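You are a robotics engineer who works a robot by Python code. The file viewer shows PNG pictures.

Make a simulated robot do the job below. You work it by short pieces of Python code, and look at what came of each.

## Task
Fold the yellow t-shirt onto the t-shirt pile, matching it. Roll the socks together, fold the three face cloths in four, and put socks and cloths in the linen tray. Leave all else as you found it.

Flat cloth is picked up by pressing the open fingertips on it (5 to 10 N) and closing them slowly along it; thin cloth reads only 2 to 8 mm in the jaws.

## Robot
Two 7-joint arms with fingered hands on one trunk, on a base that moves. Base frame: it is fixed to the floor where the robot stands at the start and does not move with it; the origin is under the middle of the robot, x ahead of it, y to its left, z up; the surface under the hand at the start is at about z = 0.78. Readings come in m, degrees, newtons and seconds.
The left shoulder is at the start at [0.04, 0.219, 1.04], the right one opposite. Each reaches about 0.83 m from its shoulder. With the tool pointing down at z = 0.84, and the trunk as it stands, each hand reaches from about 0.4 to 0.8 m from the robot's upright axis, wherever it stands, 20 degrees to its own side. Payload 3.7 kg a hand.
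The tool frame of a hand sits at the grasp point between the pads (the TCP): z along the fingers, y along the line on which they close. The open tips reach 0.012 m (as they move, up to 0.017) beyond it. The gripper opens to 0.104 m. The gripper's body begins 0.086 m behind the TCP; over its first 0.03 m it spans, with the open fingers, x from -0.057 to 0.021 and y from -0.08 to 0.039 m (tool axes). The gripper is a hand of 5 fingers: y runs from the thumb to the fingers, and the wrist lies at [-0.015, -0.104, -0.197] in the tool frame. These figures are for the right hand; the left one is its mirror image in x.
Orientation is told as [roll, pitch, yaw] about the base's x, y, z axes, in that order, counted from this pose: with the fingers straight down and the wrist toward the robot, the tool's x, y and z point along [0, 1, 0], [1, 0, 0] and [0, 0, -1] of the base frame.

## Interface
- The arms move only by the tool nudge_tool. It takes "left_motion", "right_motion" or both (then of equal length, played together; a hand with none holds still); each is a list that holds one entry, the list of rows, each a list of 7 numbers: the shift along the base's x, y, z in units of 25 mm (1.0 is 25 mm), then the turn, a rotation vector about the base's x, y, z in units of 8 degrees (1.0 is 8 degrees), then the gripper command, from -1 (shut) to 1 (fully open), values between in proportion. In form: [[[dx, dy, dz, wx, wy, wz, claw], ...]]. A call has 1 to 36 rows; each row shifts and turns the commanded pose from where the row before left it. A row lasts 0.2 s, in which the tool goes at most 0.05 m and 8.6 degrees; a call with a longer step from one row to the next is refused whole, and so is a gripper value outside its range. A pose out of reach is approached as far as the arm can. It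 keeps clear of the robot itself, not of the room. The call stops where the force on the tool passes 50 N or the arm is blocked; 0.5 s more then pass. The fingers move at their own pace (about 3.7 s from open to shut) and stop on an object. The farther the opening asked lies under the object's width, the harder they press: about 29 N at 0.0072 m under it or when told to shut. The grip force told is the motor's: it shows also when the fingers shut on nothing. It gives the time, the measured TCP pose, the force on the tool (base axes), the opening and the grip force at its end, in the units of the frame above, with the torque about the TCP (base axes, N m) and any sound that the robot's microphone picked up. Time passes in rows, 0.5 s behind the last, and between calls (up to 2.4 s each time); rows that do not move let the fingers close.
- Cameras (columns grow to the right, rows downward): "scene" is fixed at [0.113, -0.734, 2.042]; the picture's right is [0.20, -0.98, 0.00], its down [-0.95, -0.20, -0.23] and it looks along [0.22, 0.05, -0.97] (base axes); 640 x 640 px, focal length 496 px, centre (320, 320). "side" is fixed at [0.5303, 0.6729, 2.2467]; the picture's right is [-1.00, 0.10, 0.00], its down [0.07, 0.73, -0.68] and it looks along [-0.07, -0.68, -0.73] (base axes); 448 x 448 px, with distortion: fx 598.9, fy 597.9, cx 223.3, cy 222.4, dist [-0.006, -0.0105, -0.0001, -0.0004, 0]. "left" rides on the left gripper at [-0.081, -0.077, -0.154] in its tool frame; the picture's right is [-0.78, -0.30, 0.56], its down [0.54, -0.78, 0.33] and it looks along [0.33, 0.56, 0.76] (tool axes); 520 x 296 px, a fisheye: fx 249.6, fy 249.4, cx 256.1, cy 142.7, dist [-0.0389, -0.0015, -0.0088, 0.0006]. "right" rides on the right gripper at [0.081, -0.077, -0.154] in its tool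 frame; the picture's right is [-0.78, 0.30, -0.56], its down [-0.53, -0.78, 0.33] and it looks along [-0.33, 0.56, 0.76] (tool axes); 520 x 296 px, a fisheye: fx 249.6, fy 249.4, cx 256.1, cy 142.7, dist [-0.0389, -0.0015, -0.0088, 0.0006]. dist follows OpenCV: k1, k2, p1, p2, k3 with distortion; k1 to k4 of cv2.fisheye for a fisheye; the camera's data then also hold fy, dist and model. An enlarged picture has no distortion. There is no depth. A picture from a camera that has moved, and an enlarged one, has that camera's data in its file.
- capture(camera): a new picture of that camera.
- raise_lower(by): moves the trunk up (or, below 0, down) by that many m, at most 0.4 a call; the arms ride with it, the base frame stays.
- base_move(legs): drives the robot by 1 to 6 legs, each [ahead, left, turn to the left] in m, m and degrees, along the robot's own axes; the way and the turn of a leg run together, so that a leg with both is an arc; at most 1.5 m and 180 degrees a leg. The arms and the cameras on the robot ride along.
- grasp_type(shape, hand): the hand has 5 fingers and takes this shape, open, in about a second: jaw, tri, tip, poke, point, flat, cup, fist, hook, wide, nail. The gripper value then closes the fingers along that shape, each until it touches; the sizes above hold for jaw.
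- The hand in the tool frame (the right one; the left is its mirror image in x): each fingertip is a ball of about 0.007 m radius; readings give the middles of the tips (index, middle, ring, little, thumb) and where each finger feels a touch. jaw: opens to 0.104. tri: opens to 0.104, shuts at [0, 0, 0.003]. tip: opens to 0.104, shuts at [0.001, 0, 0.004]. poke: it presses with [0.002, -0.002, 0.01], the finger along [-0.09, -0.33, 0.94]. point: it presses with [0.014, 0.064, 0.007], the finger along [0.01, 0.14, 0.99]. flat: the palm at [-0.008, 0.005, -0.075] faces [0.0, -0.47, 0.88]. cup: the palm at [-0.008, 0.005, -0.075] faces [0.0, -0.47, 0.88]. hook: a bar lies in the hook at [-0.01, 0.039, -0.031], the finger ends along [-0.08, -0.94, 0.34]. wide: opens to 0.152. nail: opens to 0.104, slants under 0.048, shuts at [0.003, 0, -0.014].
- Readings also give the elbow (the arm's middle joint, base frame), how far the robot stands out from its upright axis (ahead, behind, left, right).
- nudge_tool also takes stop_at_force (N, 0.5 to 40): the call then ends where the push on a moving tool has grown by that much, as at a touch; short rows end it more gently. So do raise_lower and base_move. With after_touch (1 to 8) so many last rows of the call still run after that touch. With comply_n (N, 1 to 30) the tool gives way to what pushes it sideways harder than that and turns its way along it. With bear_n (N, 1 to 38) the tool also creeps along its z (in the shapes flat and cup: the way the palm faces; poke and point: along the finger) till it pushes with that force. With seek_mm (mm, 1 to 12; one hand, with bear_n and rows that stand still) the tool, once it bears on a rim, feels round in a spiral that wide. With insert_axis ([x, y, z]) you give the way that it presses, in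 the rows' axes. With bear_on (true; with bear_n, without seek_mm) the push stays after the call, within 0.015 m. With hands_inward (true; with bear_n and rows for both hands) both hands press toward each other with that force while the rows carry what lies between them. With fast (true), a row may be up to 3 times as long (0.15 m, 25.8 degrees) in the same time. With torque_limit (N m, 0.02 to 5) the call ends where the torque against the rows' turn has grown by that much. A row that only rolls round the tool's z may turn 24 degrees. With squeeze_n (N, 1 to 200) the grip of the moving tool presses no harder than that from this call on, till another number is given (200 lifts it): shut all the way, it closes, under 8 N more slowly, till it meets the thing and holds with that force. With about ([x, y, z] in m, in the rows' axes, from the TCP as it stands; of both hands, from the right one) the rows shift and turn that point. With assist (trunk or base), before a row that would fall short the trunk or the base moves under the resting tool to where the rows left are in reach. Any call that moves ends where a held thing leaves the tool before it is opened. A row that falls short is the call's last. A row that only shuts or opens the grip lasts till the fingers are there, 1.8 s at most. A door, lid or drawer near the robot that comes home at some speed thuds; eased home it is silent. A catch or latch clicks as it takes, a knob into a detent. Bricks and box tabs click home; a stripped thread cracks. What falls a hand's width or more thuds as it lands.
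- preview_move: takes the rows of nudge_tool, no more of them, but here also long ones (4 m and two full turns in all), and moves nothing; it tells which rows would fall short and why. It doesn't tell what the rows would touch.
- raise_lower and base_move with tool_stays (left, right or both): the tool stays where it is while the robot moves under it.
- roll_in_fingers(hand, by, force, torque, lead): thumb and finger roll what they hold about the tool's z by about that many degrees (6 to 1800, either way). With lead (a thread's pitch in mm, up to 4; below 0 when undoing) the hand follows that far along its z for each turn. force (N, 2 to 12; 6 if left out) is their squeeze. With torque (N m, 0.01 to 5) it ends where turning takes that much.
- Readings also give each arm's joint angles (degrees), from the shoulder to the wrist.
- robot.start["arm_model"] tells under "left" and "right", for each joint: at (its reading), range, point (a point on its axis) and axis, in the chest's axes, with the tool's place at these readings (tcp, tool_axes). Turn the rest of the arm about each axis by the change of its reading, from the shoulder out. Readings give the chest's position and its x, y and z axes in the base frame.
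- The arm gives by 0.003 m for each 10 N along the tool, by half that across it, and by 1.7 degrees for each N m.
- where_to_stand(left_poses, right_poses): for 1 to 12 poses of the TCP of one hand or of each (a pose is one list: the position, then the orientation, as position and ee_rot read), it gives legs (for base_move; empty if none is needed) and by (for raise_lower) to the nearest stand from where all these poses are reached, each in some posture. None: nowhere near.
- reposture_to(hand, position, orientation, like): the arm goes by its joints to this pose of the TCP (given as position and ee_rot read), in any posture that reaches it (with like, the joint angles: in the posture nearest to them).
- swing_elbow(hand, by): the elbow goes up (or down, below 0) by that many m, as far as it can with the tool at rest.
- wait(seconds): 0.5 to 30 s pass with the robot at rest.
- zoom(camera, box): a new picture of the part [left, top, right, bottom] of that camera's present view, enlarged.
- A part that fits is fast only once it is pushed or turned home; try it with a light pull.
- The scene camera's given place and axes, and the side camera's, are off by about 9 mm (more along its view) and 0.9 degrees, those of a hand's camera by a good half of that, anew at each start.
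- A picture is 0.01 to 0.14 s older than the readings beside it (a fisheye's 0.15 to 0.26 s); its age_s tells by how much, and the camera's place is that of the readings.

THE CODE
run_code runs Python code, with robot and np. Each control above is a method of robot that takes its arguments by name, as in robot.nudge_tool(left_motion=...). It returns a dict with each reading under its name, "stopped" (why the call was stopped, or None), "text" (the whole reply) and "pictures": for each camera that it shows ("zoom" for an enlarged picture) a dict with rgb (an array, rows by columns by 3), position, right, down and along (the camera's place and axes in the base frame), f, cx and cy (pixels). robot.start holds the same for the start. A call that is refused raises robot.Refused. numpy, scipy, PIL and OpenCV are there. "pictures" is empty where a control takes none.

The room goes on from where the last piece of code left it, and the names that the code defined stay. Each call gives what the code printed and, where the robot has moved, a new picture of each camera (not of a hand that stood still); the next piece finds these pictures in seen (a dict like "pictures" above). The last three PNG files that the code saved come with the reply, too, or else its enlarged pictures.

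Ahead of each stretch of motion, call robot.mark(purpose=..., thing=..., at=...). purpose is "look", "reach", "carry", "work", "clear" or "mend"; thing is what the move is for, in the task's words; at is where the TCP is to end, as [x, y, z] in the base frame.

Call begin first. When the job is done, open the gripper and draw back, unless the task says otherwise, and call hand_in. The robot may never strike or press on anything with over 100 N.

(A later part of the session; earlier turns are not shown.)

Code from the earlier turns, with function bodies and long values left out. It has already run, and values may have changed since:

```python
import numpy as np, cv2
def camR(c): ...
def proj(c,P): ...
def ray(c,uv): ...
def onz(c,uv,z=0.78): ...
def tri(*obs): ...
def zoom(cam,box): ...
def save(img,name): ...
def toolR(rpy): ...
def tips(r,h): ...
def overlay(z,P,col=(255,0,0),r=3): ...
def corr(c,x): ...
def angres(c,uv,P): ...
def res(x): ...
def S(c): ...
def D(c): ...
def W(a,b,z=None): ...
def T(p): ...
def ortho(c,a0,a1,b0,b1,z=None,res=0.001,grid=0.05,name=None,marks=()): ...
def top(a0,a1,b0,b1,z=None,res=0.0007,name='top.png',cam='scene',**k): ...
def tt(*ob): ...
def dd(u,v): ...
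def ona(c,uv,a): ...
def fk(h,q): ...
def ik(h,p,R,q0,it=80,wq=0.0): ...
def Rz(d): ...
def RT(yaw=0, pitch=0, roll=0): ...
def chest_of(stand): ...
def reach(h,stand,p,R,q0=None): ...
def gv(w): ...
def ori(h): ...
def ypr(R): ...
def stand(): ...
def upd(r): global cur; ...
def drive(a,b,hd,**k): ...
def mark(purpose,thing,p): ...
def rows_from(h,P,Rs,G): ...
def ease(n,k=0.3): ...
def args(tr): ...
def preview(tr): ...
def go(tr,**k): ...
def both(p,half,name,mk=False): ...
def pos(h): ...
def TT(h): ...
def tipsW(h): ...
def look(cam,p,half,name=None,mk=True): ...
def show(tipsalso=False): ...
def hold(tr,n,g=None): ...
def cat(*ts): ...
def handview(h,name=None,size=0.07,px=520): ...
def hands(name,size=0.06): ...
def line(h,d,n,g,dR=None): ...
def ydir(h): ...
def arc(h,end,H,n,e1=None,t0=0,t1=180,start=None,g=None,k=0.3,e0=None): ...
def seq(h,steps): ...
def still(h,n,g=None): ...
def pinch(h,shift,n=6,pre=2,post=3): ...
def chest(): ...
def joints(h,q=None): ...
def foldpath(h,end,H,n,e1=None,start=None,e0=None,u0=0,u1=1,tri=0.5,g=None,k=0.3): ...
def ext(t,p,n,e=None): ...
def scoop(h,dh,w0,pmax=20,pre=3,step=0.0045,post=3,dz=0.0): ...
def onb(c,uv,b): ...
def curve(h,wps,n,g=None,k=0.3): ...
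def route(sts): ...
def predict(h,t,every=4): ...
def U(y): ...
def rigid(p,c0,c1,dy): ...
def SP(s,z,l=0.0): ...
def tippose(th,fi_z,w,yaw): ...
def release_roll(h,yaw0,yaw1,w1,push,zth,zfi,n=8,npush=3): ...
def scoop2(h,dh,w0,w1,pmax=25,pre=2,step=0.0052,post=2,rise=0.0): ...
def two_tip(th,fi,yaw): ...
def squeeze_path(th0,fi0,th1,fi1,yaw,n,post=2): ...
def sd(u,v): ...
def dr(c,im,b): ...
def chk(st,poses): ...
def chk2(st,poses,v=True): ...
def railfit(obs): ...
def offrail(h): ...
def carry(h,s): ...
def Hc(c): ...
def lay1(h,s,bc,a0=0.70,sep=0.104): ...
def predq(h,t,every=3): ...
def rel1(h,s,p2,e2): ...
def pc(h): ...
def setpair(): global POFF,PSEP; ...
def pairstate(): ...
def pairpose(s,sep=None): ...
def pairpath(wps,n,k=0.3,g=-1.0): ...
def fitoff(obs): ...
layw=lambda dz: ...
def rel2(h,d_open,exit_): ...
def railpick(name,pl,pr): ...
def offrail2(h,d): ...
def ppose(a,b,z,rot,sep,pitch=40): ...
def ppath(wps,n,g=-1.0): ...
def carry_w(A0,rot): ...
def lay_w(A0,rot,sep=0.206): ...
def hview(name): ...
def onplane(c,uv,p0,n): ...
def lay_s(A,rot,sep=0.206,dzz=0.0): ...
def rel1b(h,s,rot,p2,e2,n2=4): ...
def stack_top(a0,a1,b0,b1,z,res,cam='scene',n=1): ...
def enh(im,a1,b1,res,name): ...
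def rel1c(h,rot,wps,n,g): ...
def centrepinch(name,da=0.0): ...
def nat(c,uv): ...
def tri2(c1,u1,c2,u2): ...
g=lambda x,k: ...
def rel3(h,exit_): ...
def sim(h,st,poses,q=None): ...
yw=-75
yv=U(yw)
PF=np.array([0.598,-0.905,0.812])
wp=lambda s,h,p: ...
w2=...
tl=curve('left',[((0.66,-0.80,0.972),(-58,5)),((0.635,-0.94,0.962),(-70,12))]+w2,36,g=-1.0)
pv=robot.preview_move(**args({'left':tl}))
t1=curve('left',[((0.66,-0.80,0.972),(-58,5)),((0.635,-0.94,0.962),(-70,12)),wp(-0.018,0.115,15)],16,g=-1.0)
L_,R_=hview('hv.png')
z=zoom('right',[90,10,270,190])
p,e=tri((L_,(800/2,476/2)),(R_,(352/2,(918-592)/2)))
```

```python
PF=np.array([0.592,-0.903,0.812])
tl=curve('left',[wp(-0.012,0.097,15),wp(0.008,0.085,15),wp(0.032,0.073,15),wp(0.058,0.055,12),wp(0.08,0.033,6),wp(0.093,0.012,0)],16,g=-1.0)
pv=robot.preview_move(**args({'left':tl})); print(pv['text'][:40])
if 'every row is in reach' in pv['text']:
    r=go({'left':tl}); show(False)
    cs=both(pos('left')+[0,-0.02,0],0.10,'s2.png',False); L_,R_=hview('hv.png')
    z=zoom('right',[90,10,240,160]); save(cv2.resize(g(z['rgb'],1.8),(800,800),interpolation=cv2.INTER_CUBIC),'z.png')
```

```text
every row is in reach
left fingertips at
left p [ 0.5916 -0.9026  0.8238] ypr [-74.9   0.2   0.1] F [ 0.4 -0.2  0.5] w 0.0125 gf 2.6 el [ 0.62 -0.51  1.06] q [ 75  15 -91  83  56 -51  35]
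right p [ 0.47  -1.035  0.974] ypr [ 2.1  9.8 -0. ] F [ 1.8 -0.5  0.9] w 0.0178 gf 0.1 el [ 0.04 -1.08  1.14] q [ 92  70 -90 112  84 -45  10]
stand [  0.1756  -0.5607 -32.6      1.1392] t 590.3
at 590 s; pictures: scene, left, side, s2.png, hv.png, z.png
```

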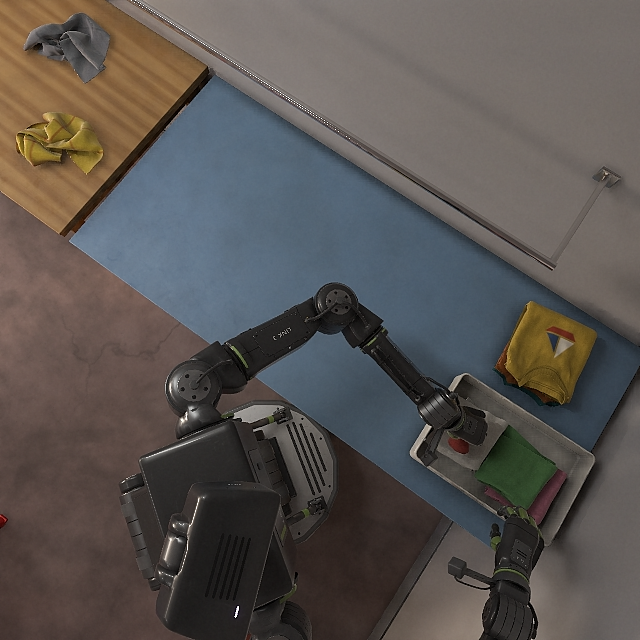

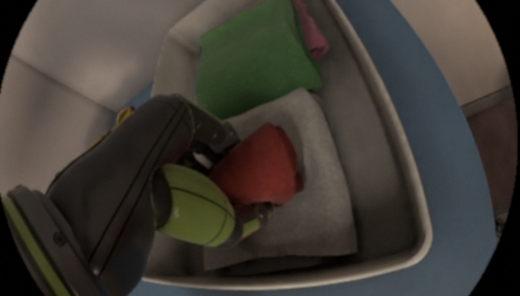

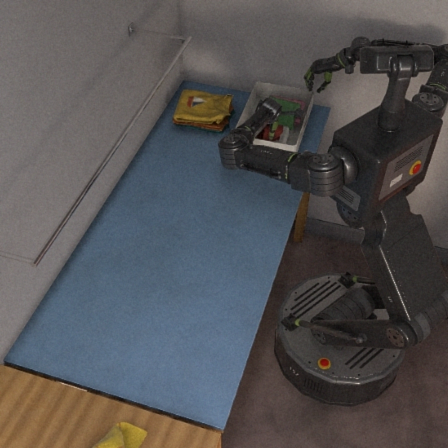

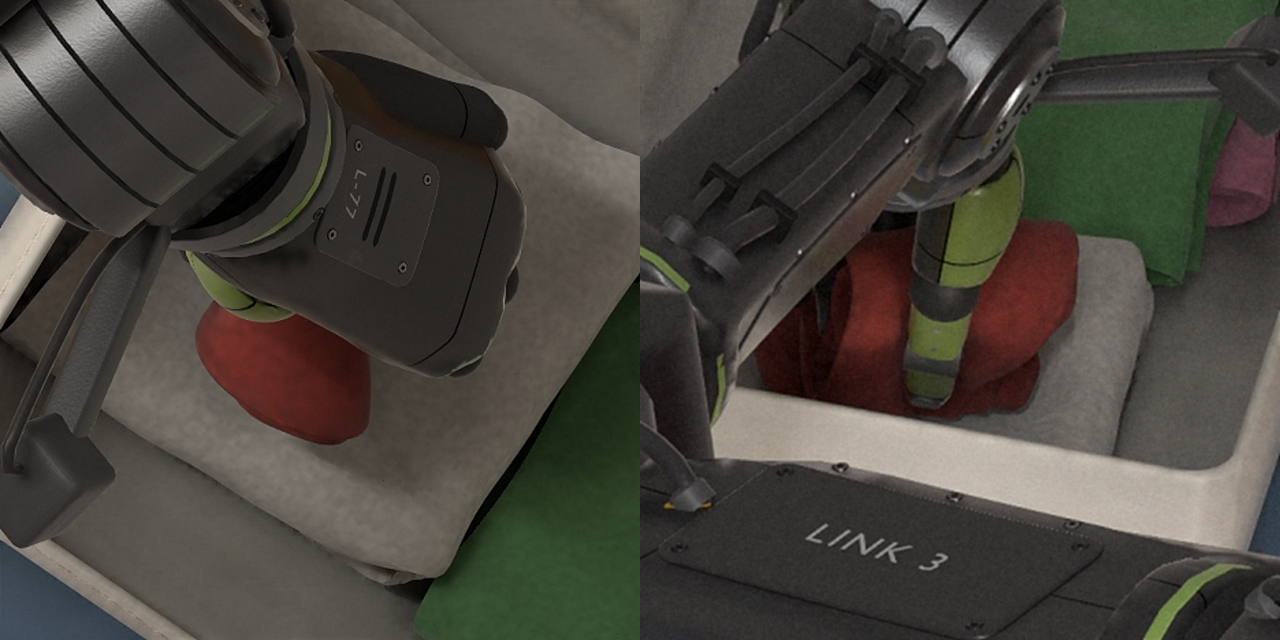

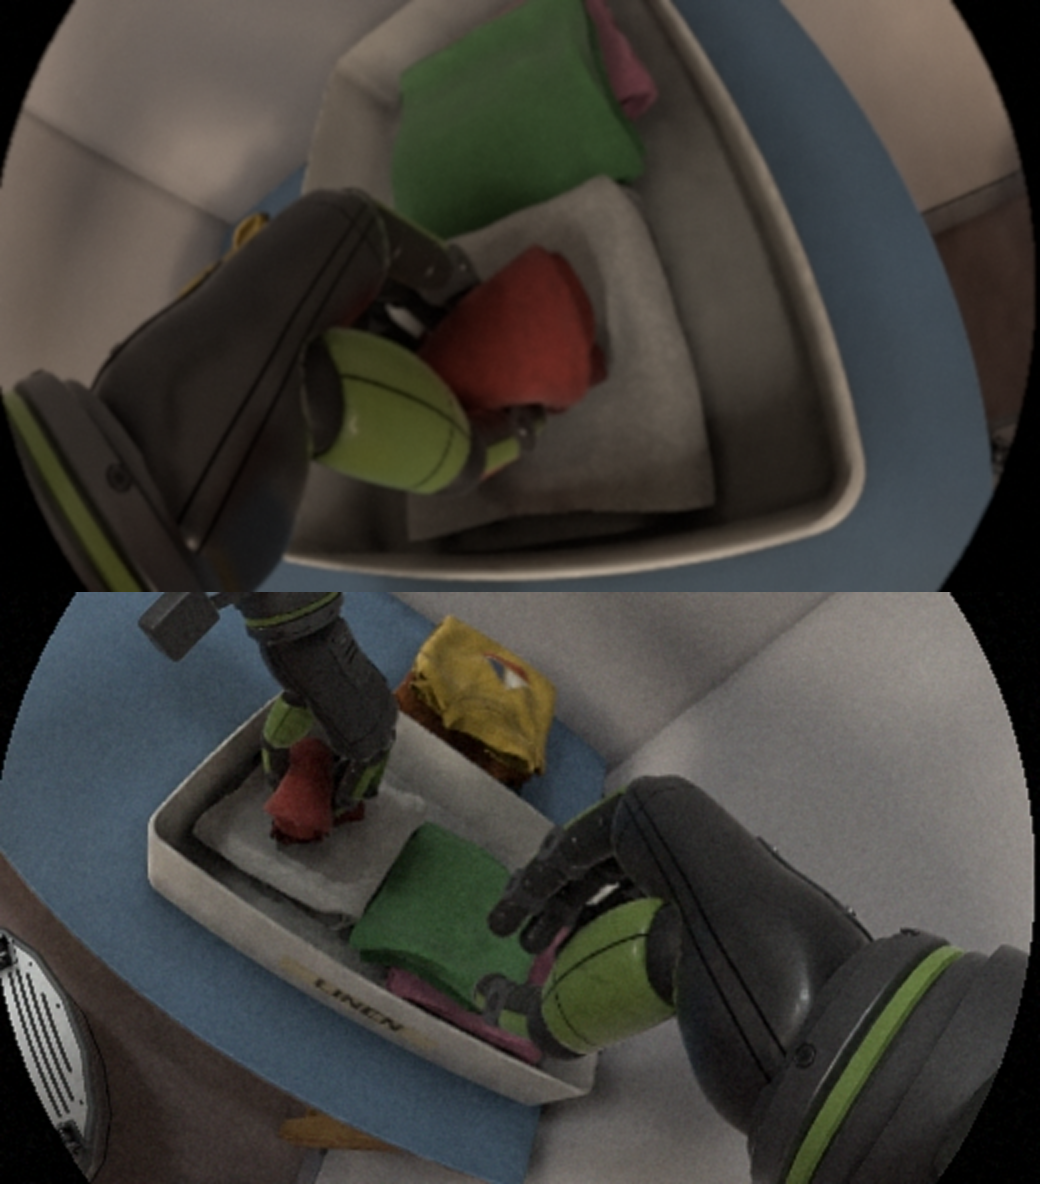

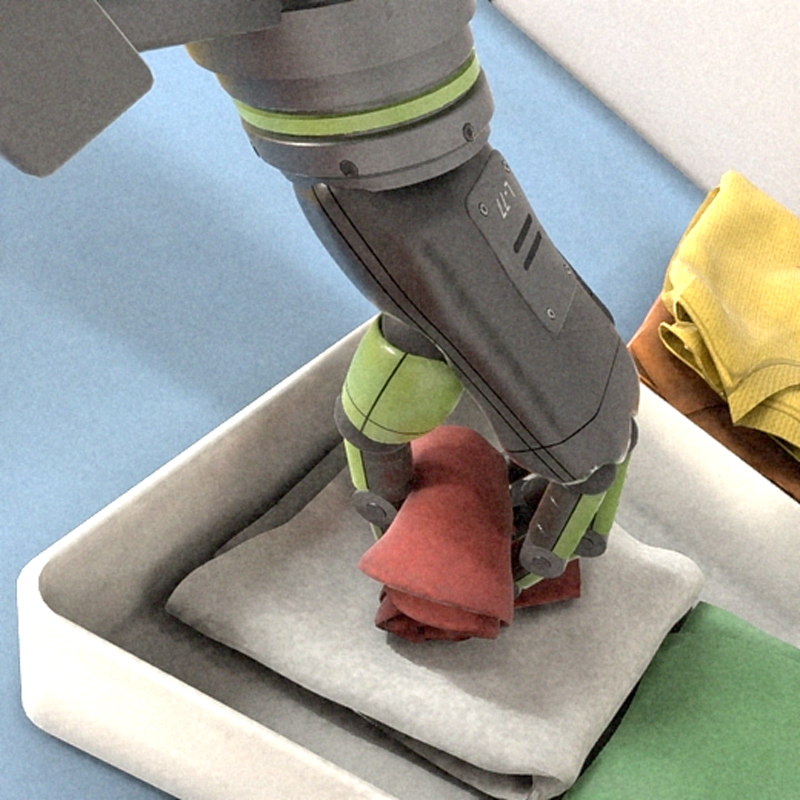

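```python
p=pos('left'); q=p+0.022*yv+[0,0,0.007]
tl=seq('left',[(13,q,(yw,5),gv(0.092))])
for pe,n,e in[(q+[0,0,0.012],2,None),(q+[0,0,0.05],3,None),(q+[-0.005,0.015,0.10],2,(yw+5,5)),((0.53,-0.76,0.99),6,(-55,8))]: tl=ext(tl,pe,n,e)
predq('left',tl,5)
pv=robot.preview_move(**args({'left':tl})); print(pv['text'][:40])
if 'every row is in reach' in pv['text']:
    mark('clear','socks',tl[0][-1])
    r=go({'left':tl},squeeze_n=200); show(False)
    top(0.46,0.76,-1.22,-0.80,z=0.81,res=0.0005,name='tray.png')
    z=zoom('right',[90,10,240,160]); z1=zoom('left',[200,30,400,200])
    save(np.hstack([cv2.resize(g(z['rgb'],1.8),(800,800),interpolation=cv2.INTER_CUBIC),cv2.resize(g(z1['rgb'],1.8),(800,800),interpolation=cv2.INTER_CUBIC)]),'z.png')
    cs=both(np.array([0.605,-0.925,0.82]),0.09,'s2.png',False)
```

```text
l 4 [ 0.594 -0.911  0.826] [ 75.  14. -91.  82.  54. -50.  35.] [ 0.62 -0.51  1.06] 0.000
l 9 [ 0.596 -0.919  0.829] [ 74.  14. -90.  81.  53. -48.  36.] [ 0.62 -0.51  1.06] 0.000
l 14 [ 0.597 -0.924  0.843] [ 75.  14. -90.  82.  53. -48.  36.] [ 0.62 -0.51  1.06] 0.000
l 19 [ 0.592 -0.909  0.931] [ 84.  17. -86.  91.  56. -60.  43.] [ 0.63 -0.5   1.11] 0.000
l 24 [ 0.54  -0.785  0.98 ] [ 87.  31. -83. 126.  50. -81.  72.] [ 0.65 -0.43  1.13] 0.000
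l 25 [ 0.53 -0.76  0.99] [ 89.  33. -81. 132.  51. -86.  76.] [ 0.65 -0.42  1.14] 0.000
every row is in reach
left fingertips at
left p [ 0.5307 -0.7588  0.9907] ypr [-55.2   7.9  -0.3] F [ 0.9  0.1 -0.3] w 0.0931 gf 0.0 el [ 0.65 -0.41  1.14] q [ 89  34 -82 133  51 -85  76]
right p [ 0.4699 -1.0348  0.974 ] ypr [ 2.1  9.8 -0. ] F [ 1.6 -0.5  0.9] w 0.0178 gf 0.0 el [ 0.04 -1.08  1.14] q [ 91  70 -90 112  84 -45  10]
stand [  0.1756  -0.5607 -32.6      1.1415] t 596.0
at 596 s; pictures: scene, left, side, tray.png, z.png, s2.png
```

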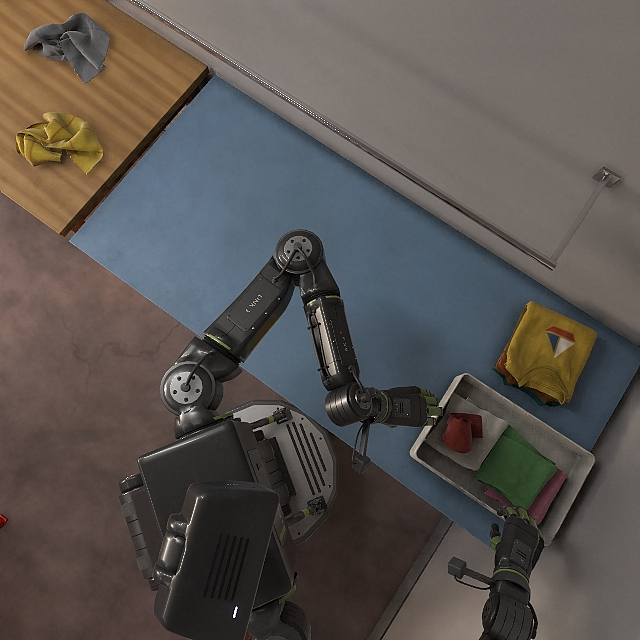

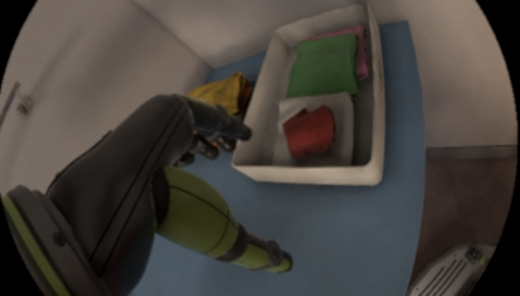

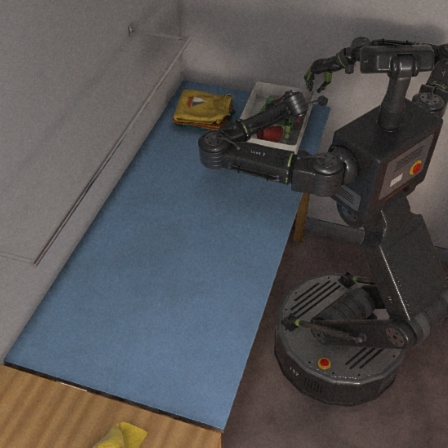

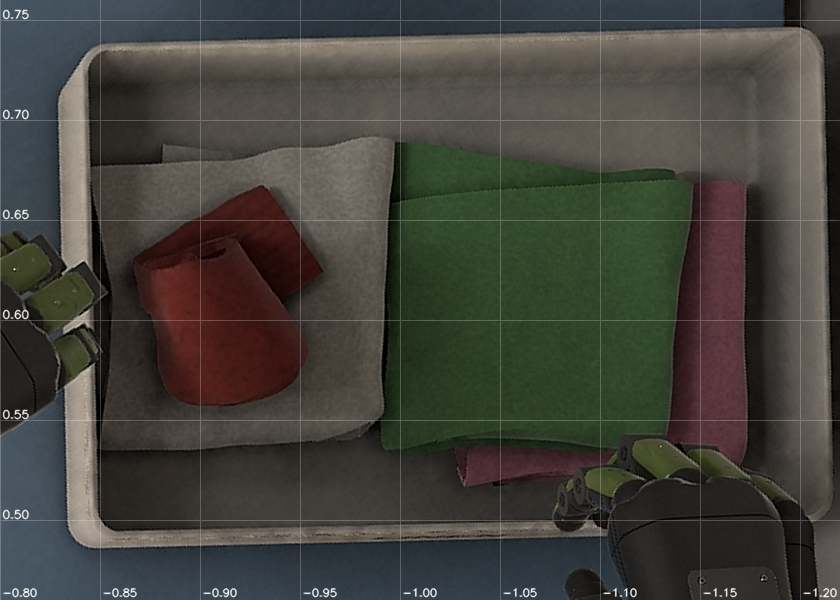

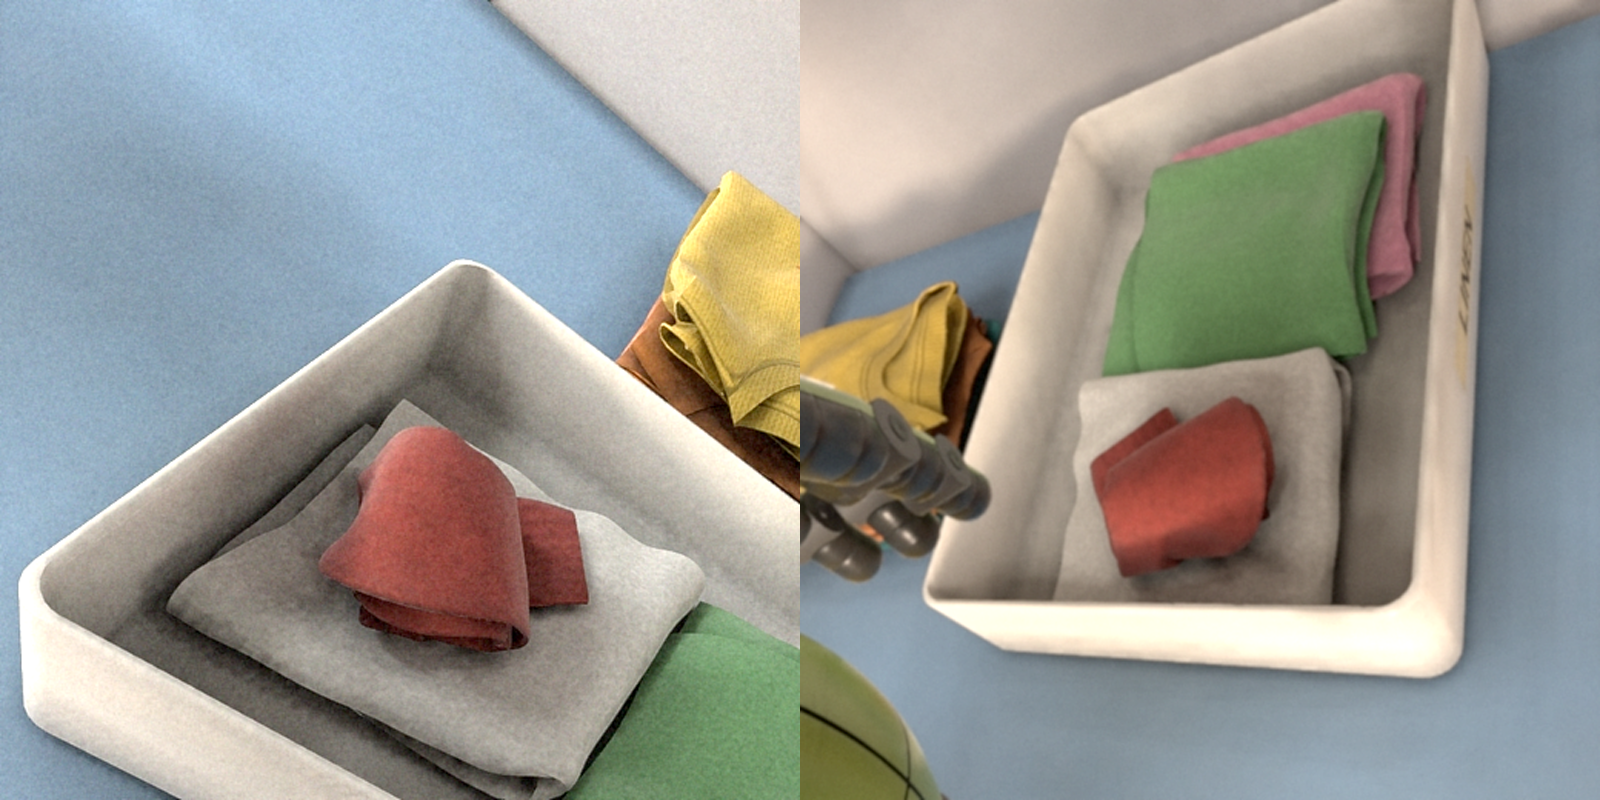

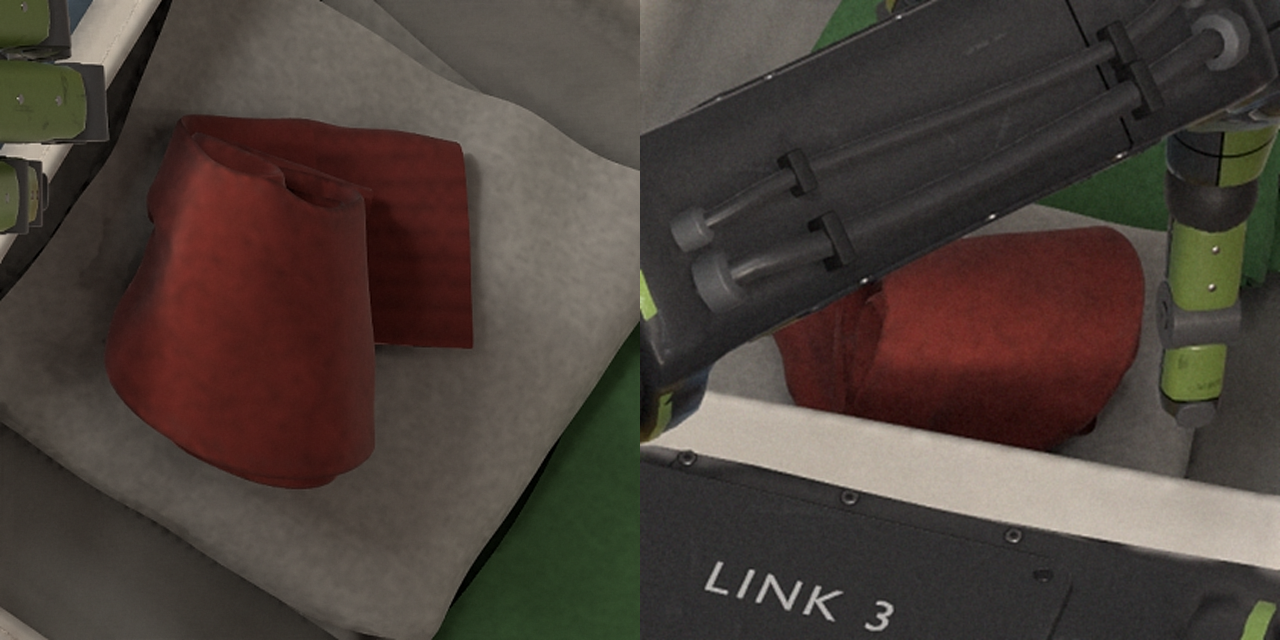

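```python
tr=curve('right',[((0.425,-0.995,1.06),(-4,18))],14,g=1.0)
tl=curve('left',[((0.535,-0.66,1.06),(-48,14))],14,g=1.0)
predq('right',tr,7); predq('left',tl,7)
pv=robot.preview_move(**args({'left':tl,'right':tr})); print(pv['text'][:40])
if 'every row is in reach' in pv['text']:
    mark('clear','linen tray',tr[0][-1])
    r=go({'left':tl,'right':tr}); show(False)
    top(0.44,1.08,-1.24,-0.76,z=0.82,res=0.0006,name='final.png')
    both(np.array([0.89,-0.97,0.82]),0.17,'shirt.png',False)
    both(np.array([0.61,-1.0,0.81]),0.21,'tray2.png',False)
```

```text
r 6 [ 0.447 -1.015  1.017] [ 95.  76. -87. 121.  81. -47.  18.] [ 0.01 -1.07  1.15] 0.000
r 13 [ 0.425 -0.995  1.06 ] [ 99.  81. -83. 129.  79. -50.  27.] [-0.02 -1.06  1.16] 0.000
l 6 [ 0.533 -0.709  1.025] [ 92.  41. -77. 142.  55. -90.  80.] [ 0.65 -0.37  1.16] 0.000
l 13 [ 0.535 -0.66   1.06 ] [  74.   35.  -45.  142.   59. -113.   67.] [ 0.64 -0.39  1.08] 0.027
left hand would fall short: row 10, 11,
at 596 s; pictures: scene, side
```

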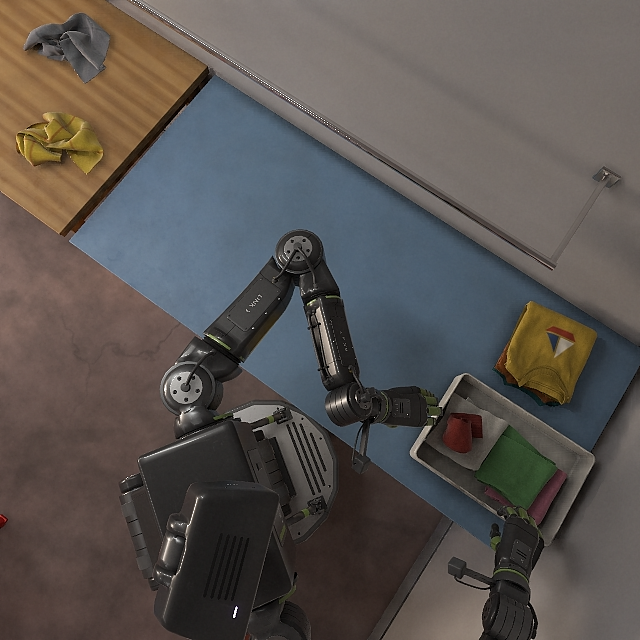

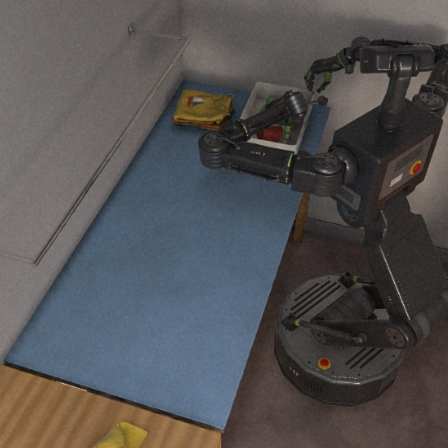

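```python
tl=curve('left',[((0.60,-0.66,1.04),(-52,8))],14,g=1.0)
predq('left',tl,7)
pv=robot.preview_move(**args({'left':tl,'right':tr})); print(pv['text'][:40])
if 'every row is in reach' in pv['text']:
    mark('clear','linen tray',tr[0][-1])
    r=go({'left':tl,'right':tr}); show(False)
    top(0.44,1.08,-1.24,-0.76,z=0.82,res=0.0006,name='final.png')
    both(np.array([0.89,-0.97,0.82]),0.17,'shirt.png',False)
    both(np.array([0.61,-1.0,0.81]),0.21,'tray2.png',False)
```

```text
l 6 [ 0.565 -0.709  1.015] [ 91.  46. -78. 136.  58. -82.  70.] [ 0.64 -0.34  1.15] 0.000
l 13 [ 0.6  -0.66  1.04] [ 93.  58. -74. 137.  66. -79.  61.] [ 0.63 -0.28  1.16] 0.000
every row is in reach
left fingertips at
left p [ 0.5999 -0.6607  1.0402] ypr [-52.1   7.7  -0.1] F [ 1.  -0.  -0.2] w 0.0999 gf 0.0 el [ 0.62 -0.28  1.16] q [ 94  58 -74 136  67 -79  60]
right p [ 0.4247 -0.9953  1.0596] ypr [-3.9 18.   0.1] F [ 1.9 -0.7  0.9] w 0.0968 gf 0.2 el [-0.02 -1.06  1.15] q [ 98  81 -82 129  79 -51  27]
stand [  0.1756  -0.5607 -32.6      1.1393] t 599.1
at 600 s; pictures: scene, right, left, side, final.png, shirt.png, tray2.png
```

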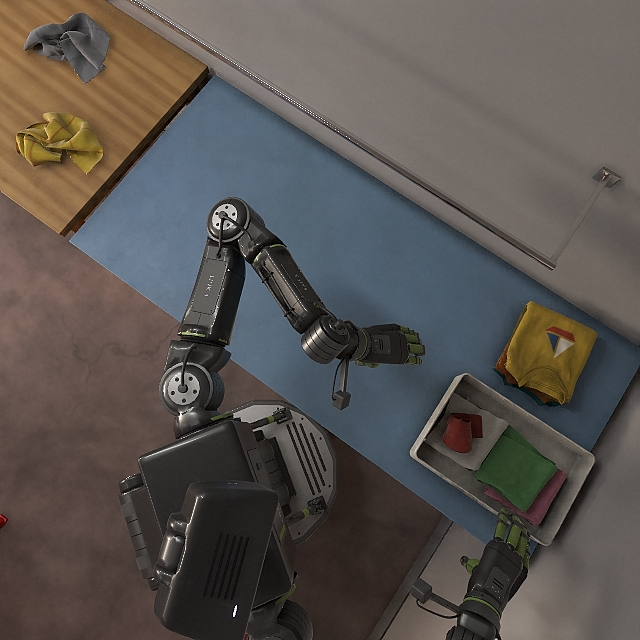

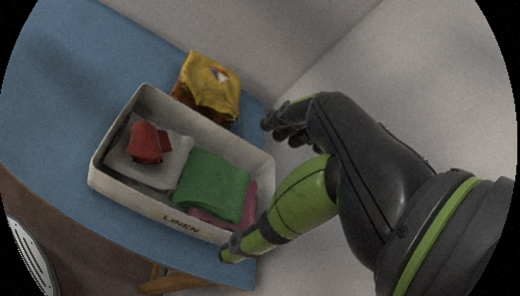

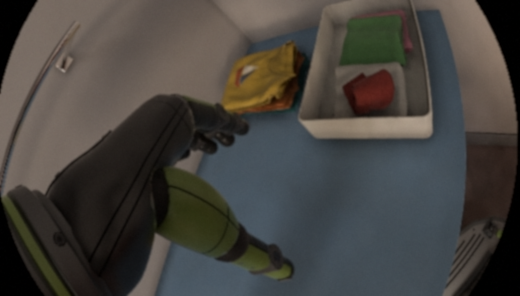

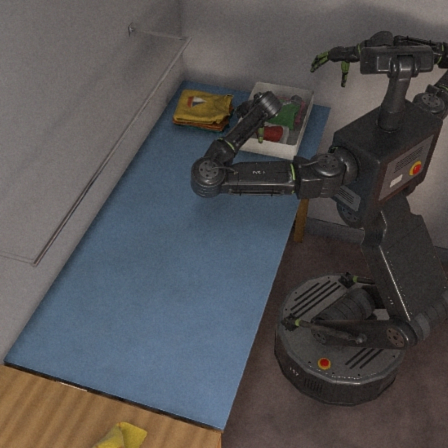

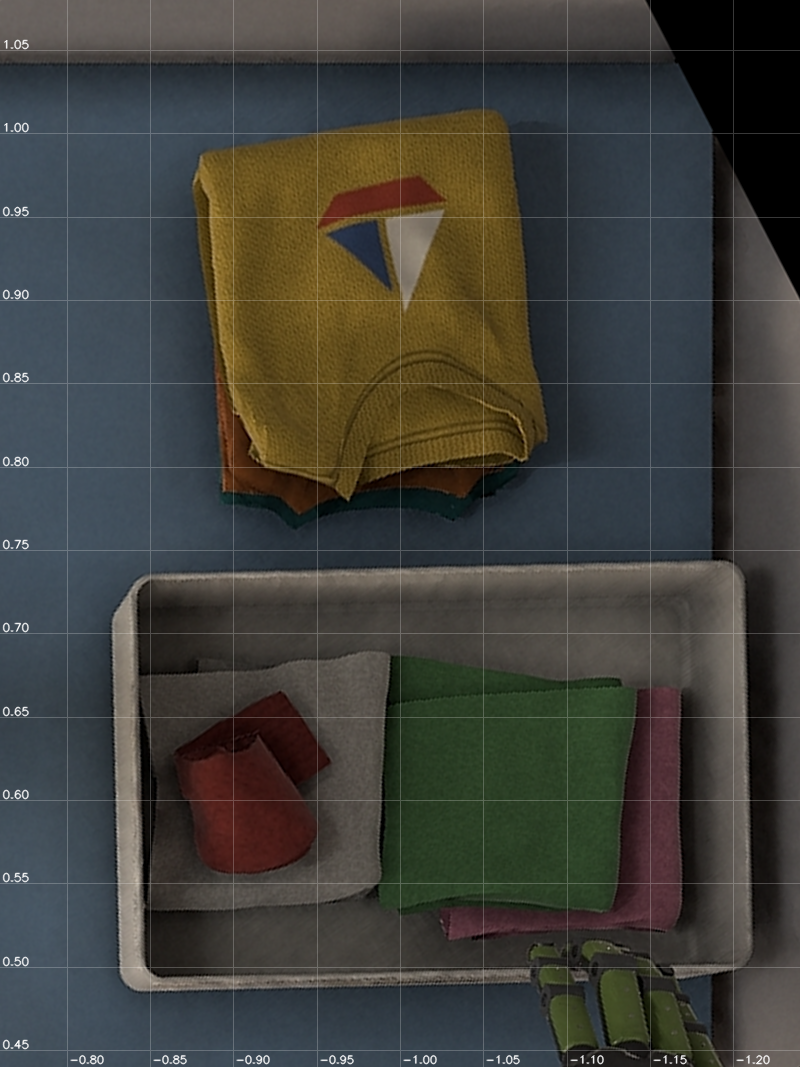

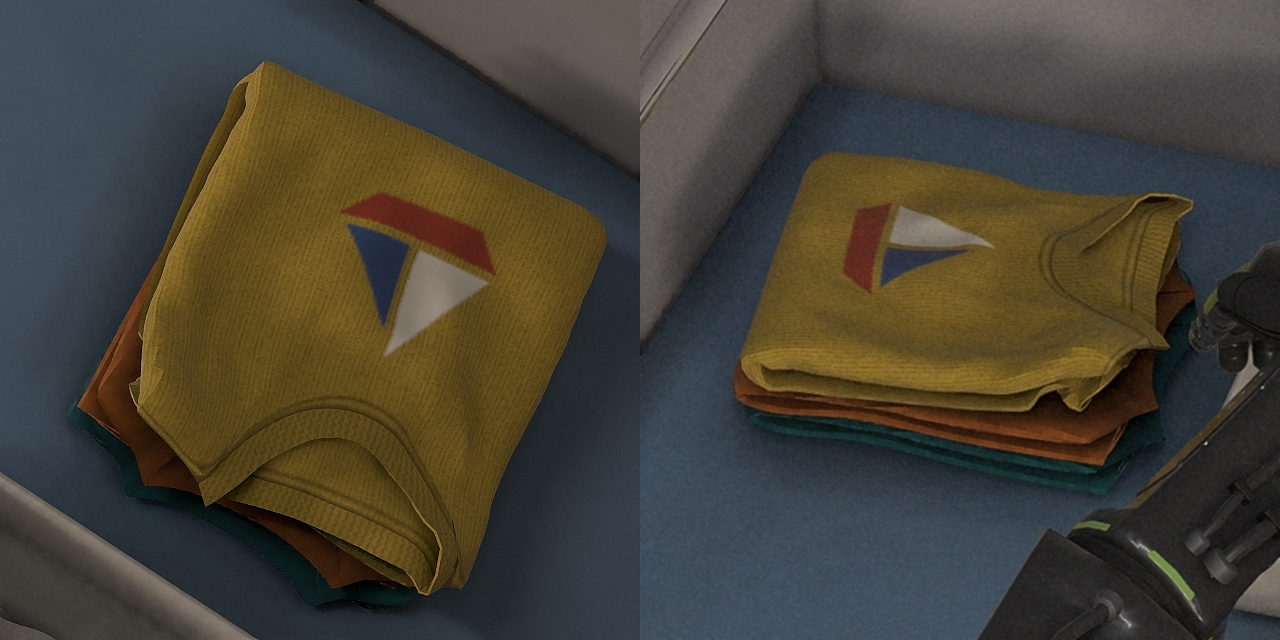

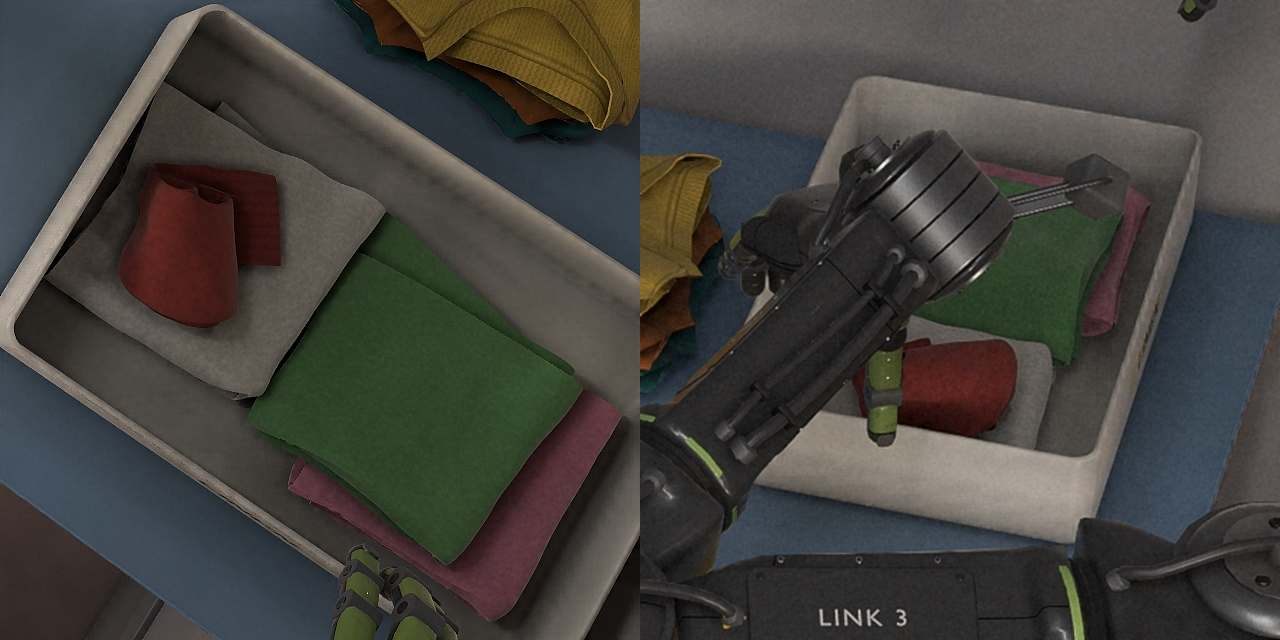

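Request:
hand_in()

```text
Handed in.
```

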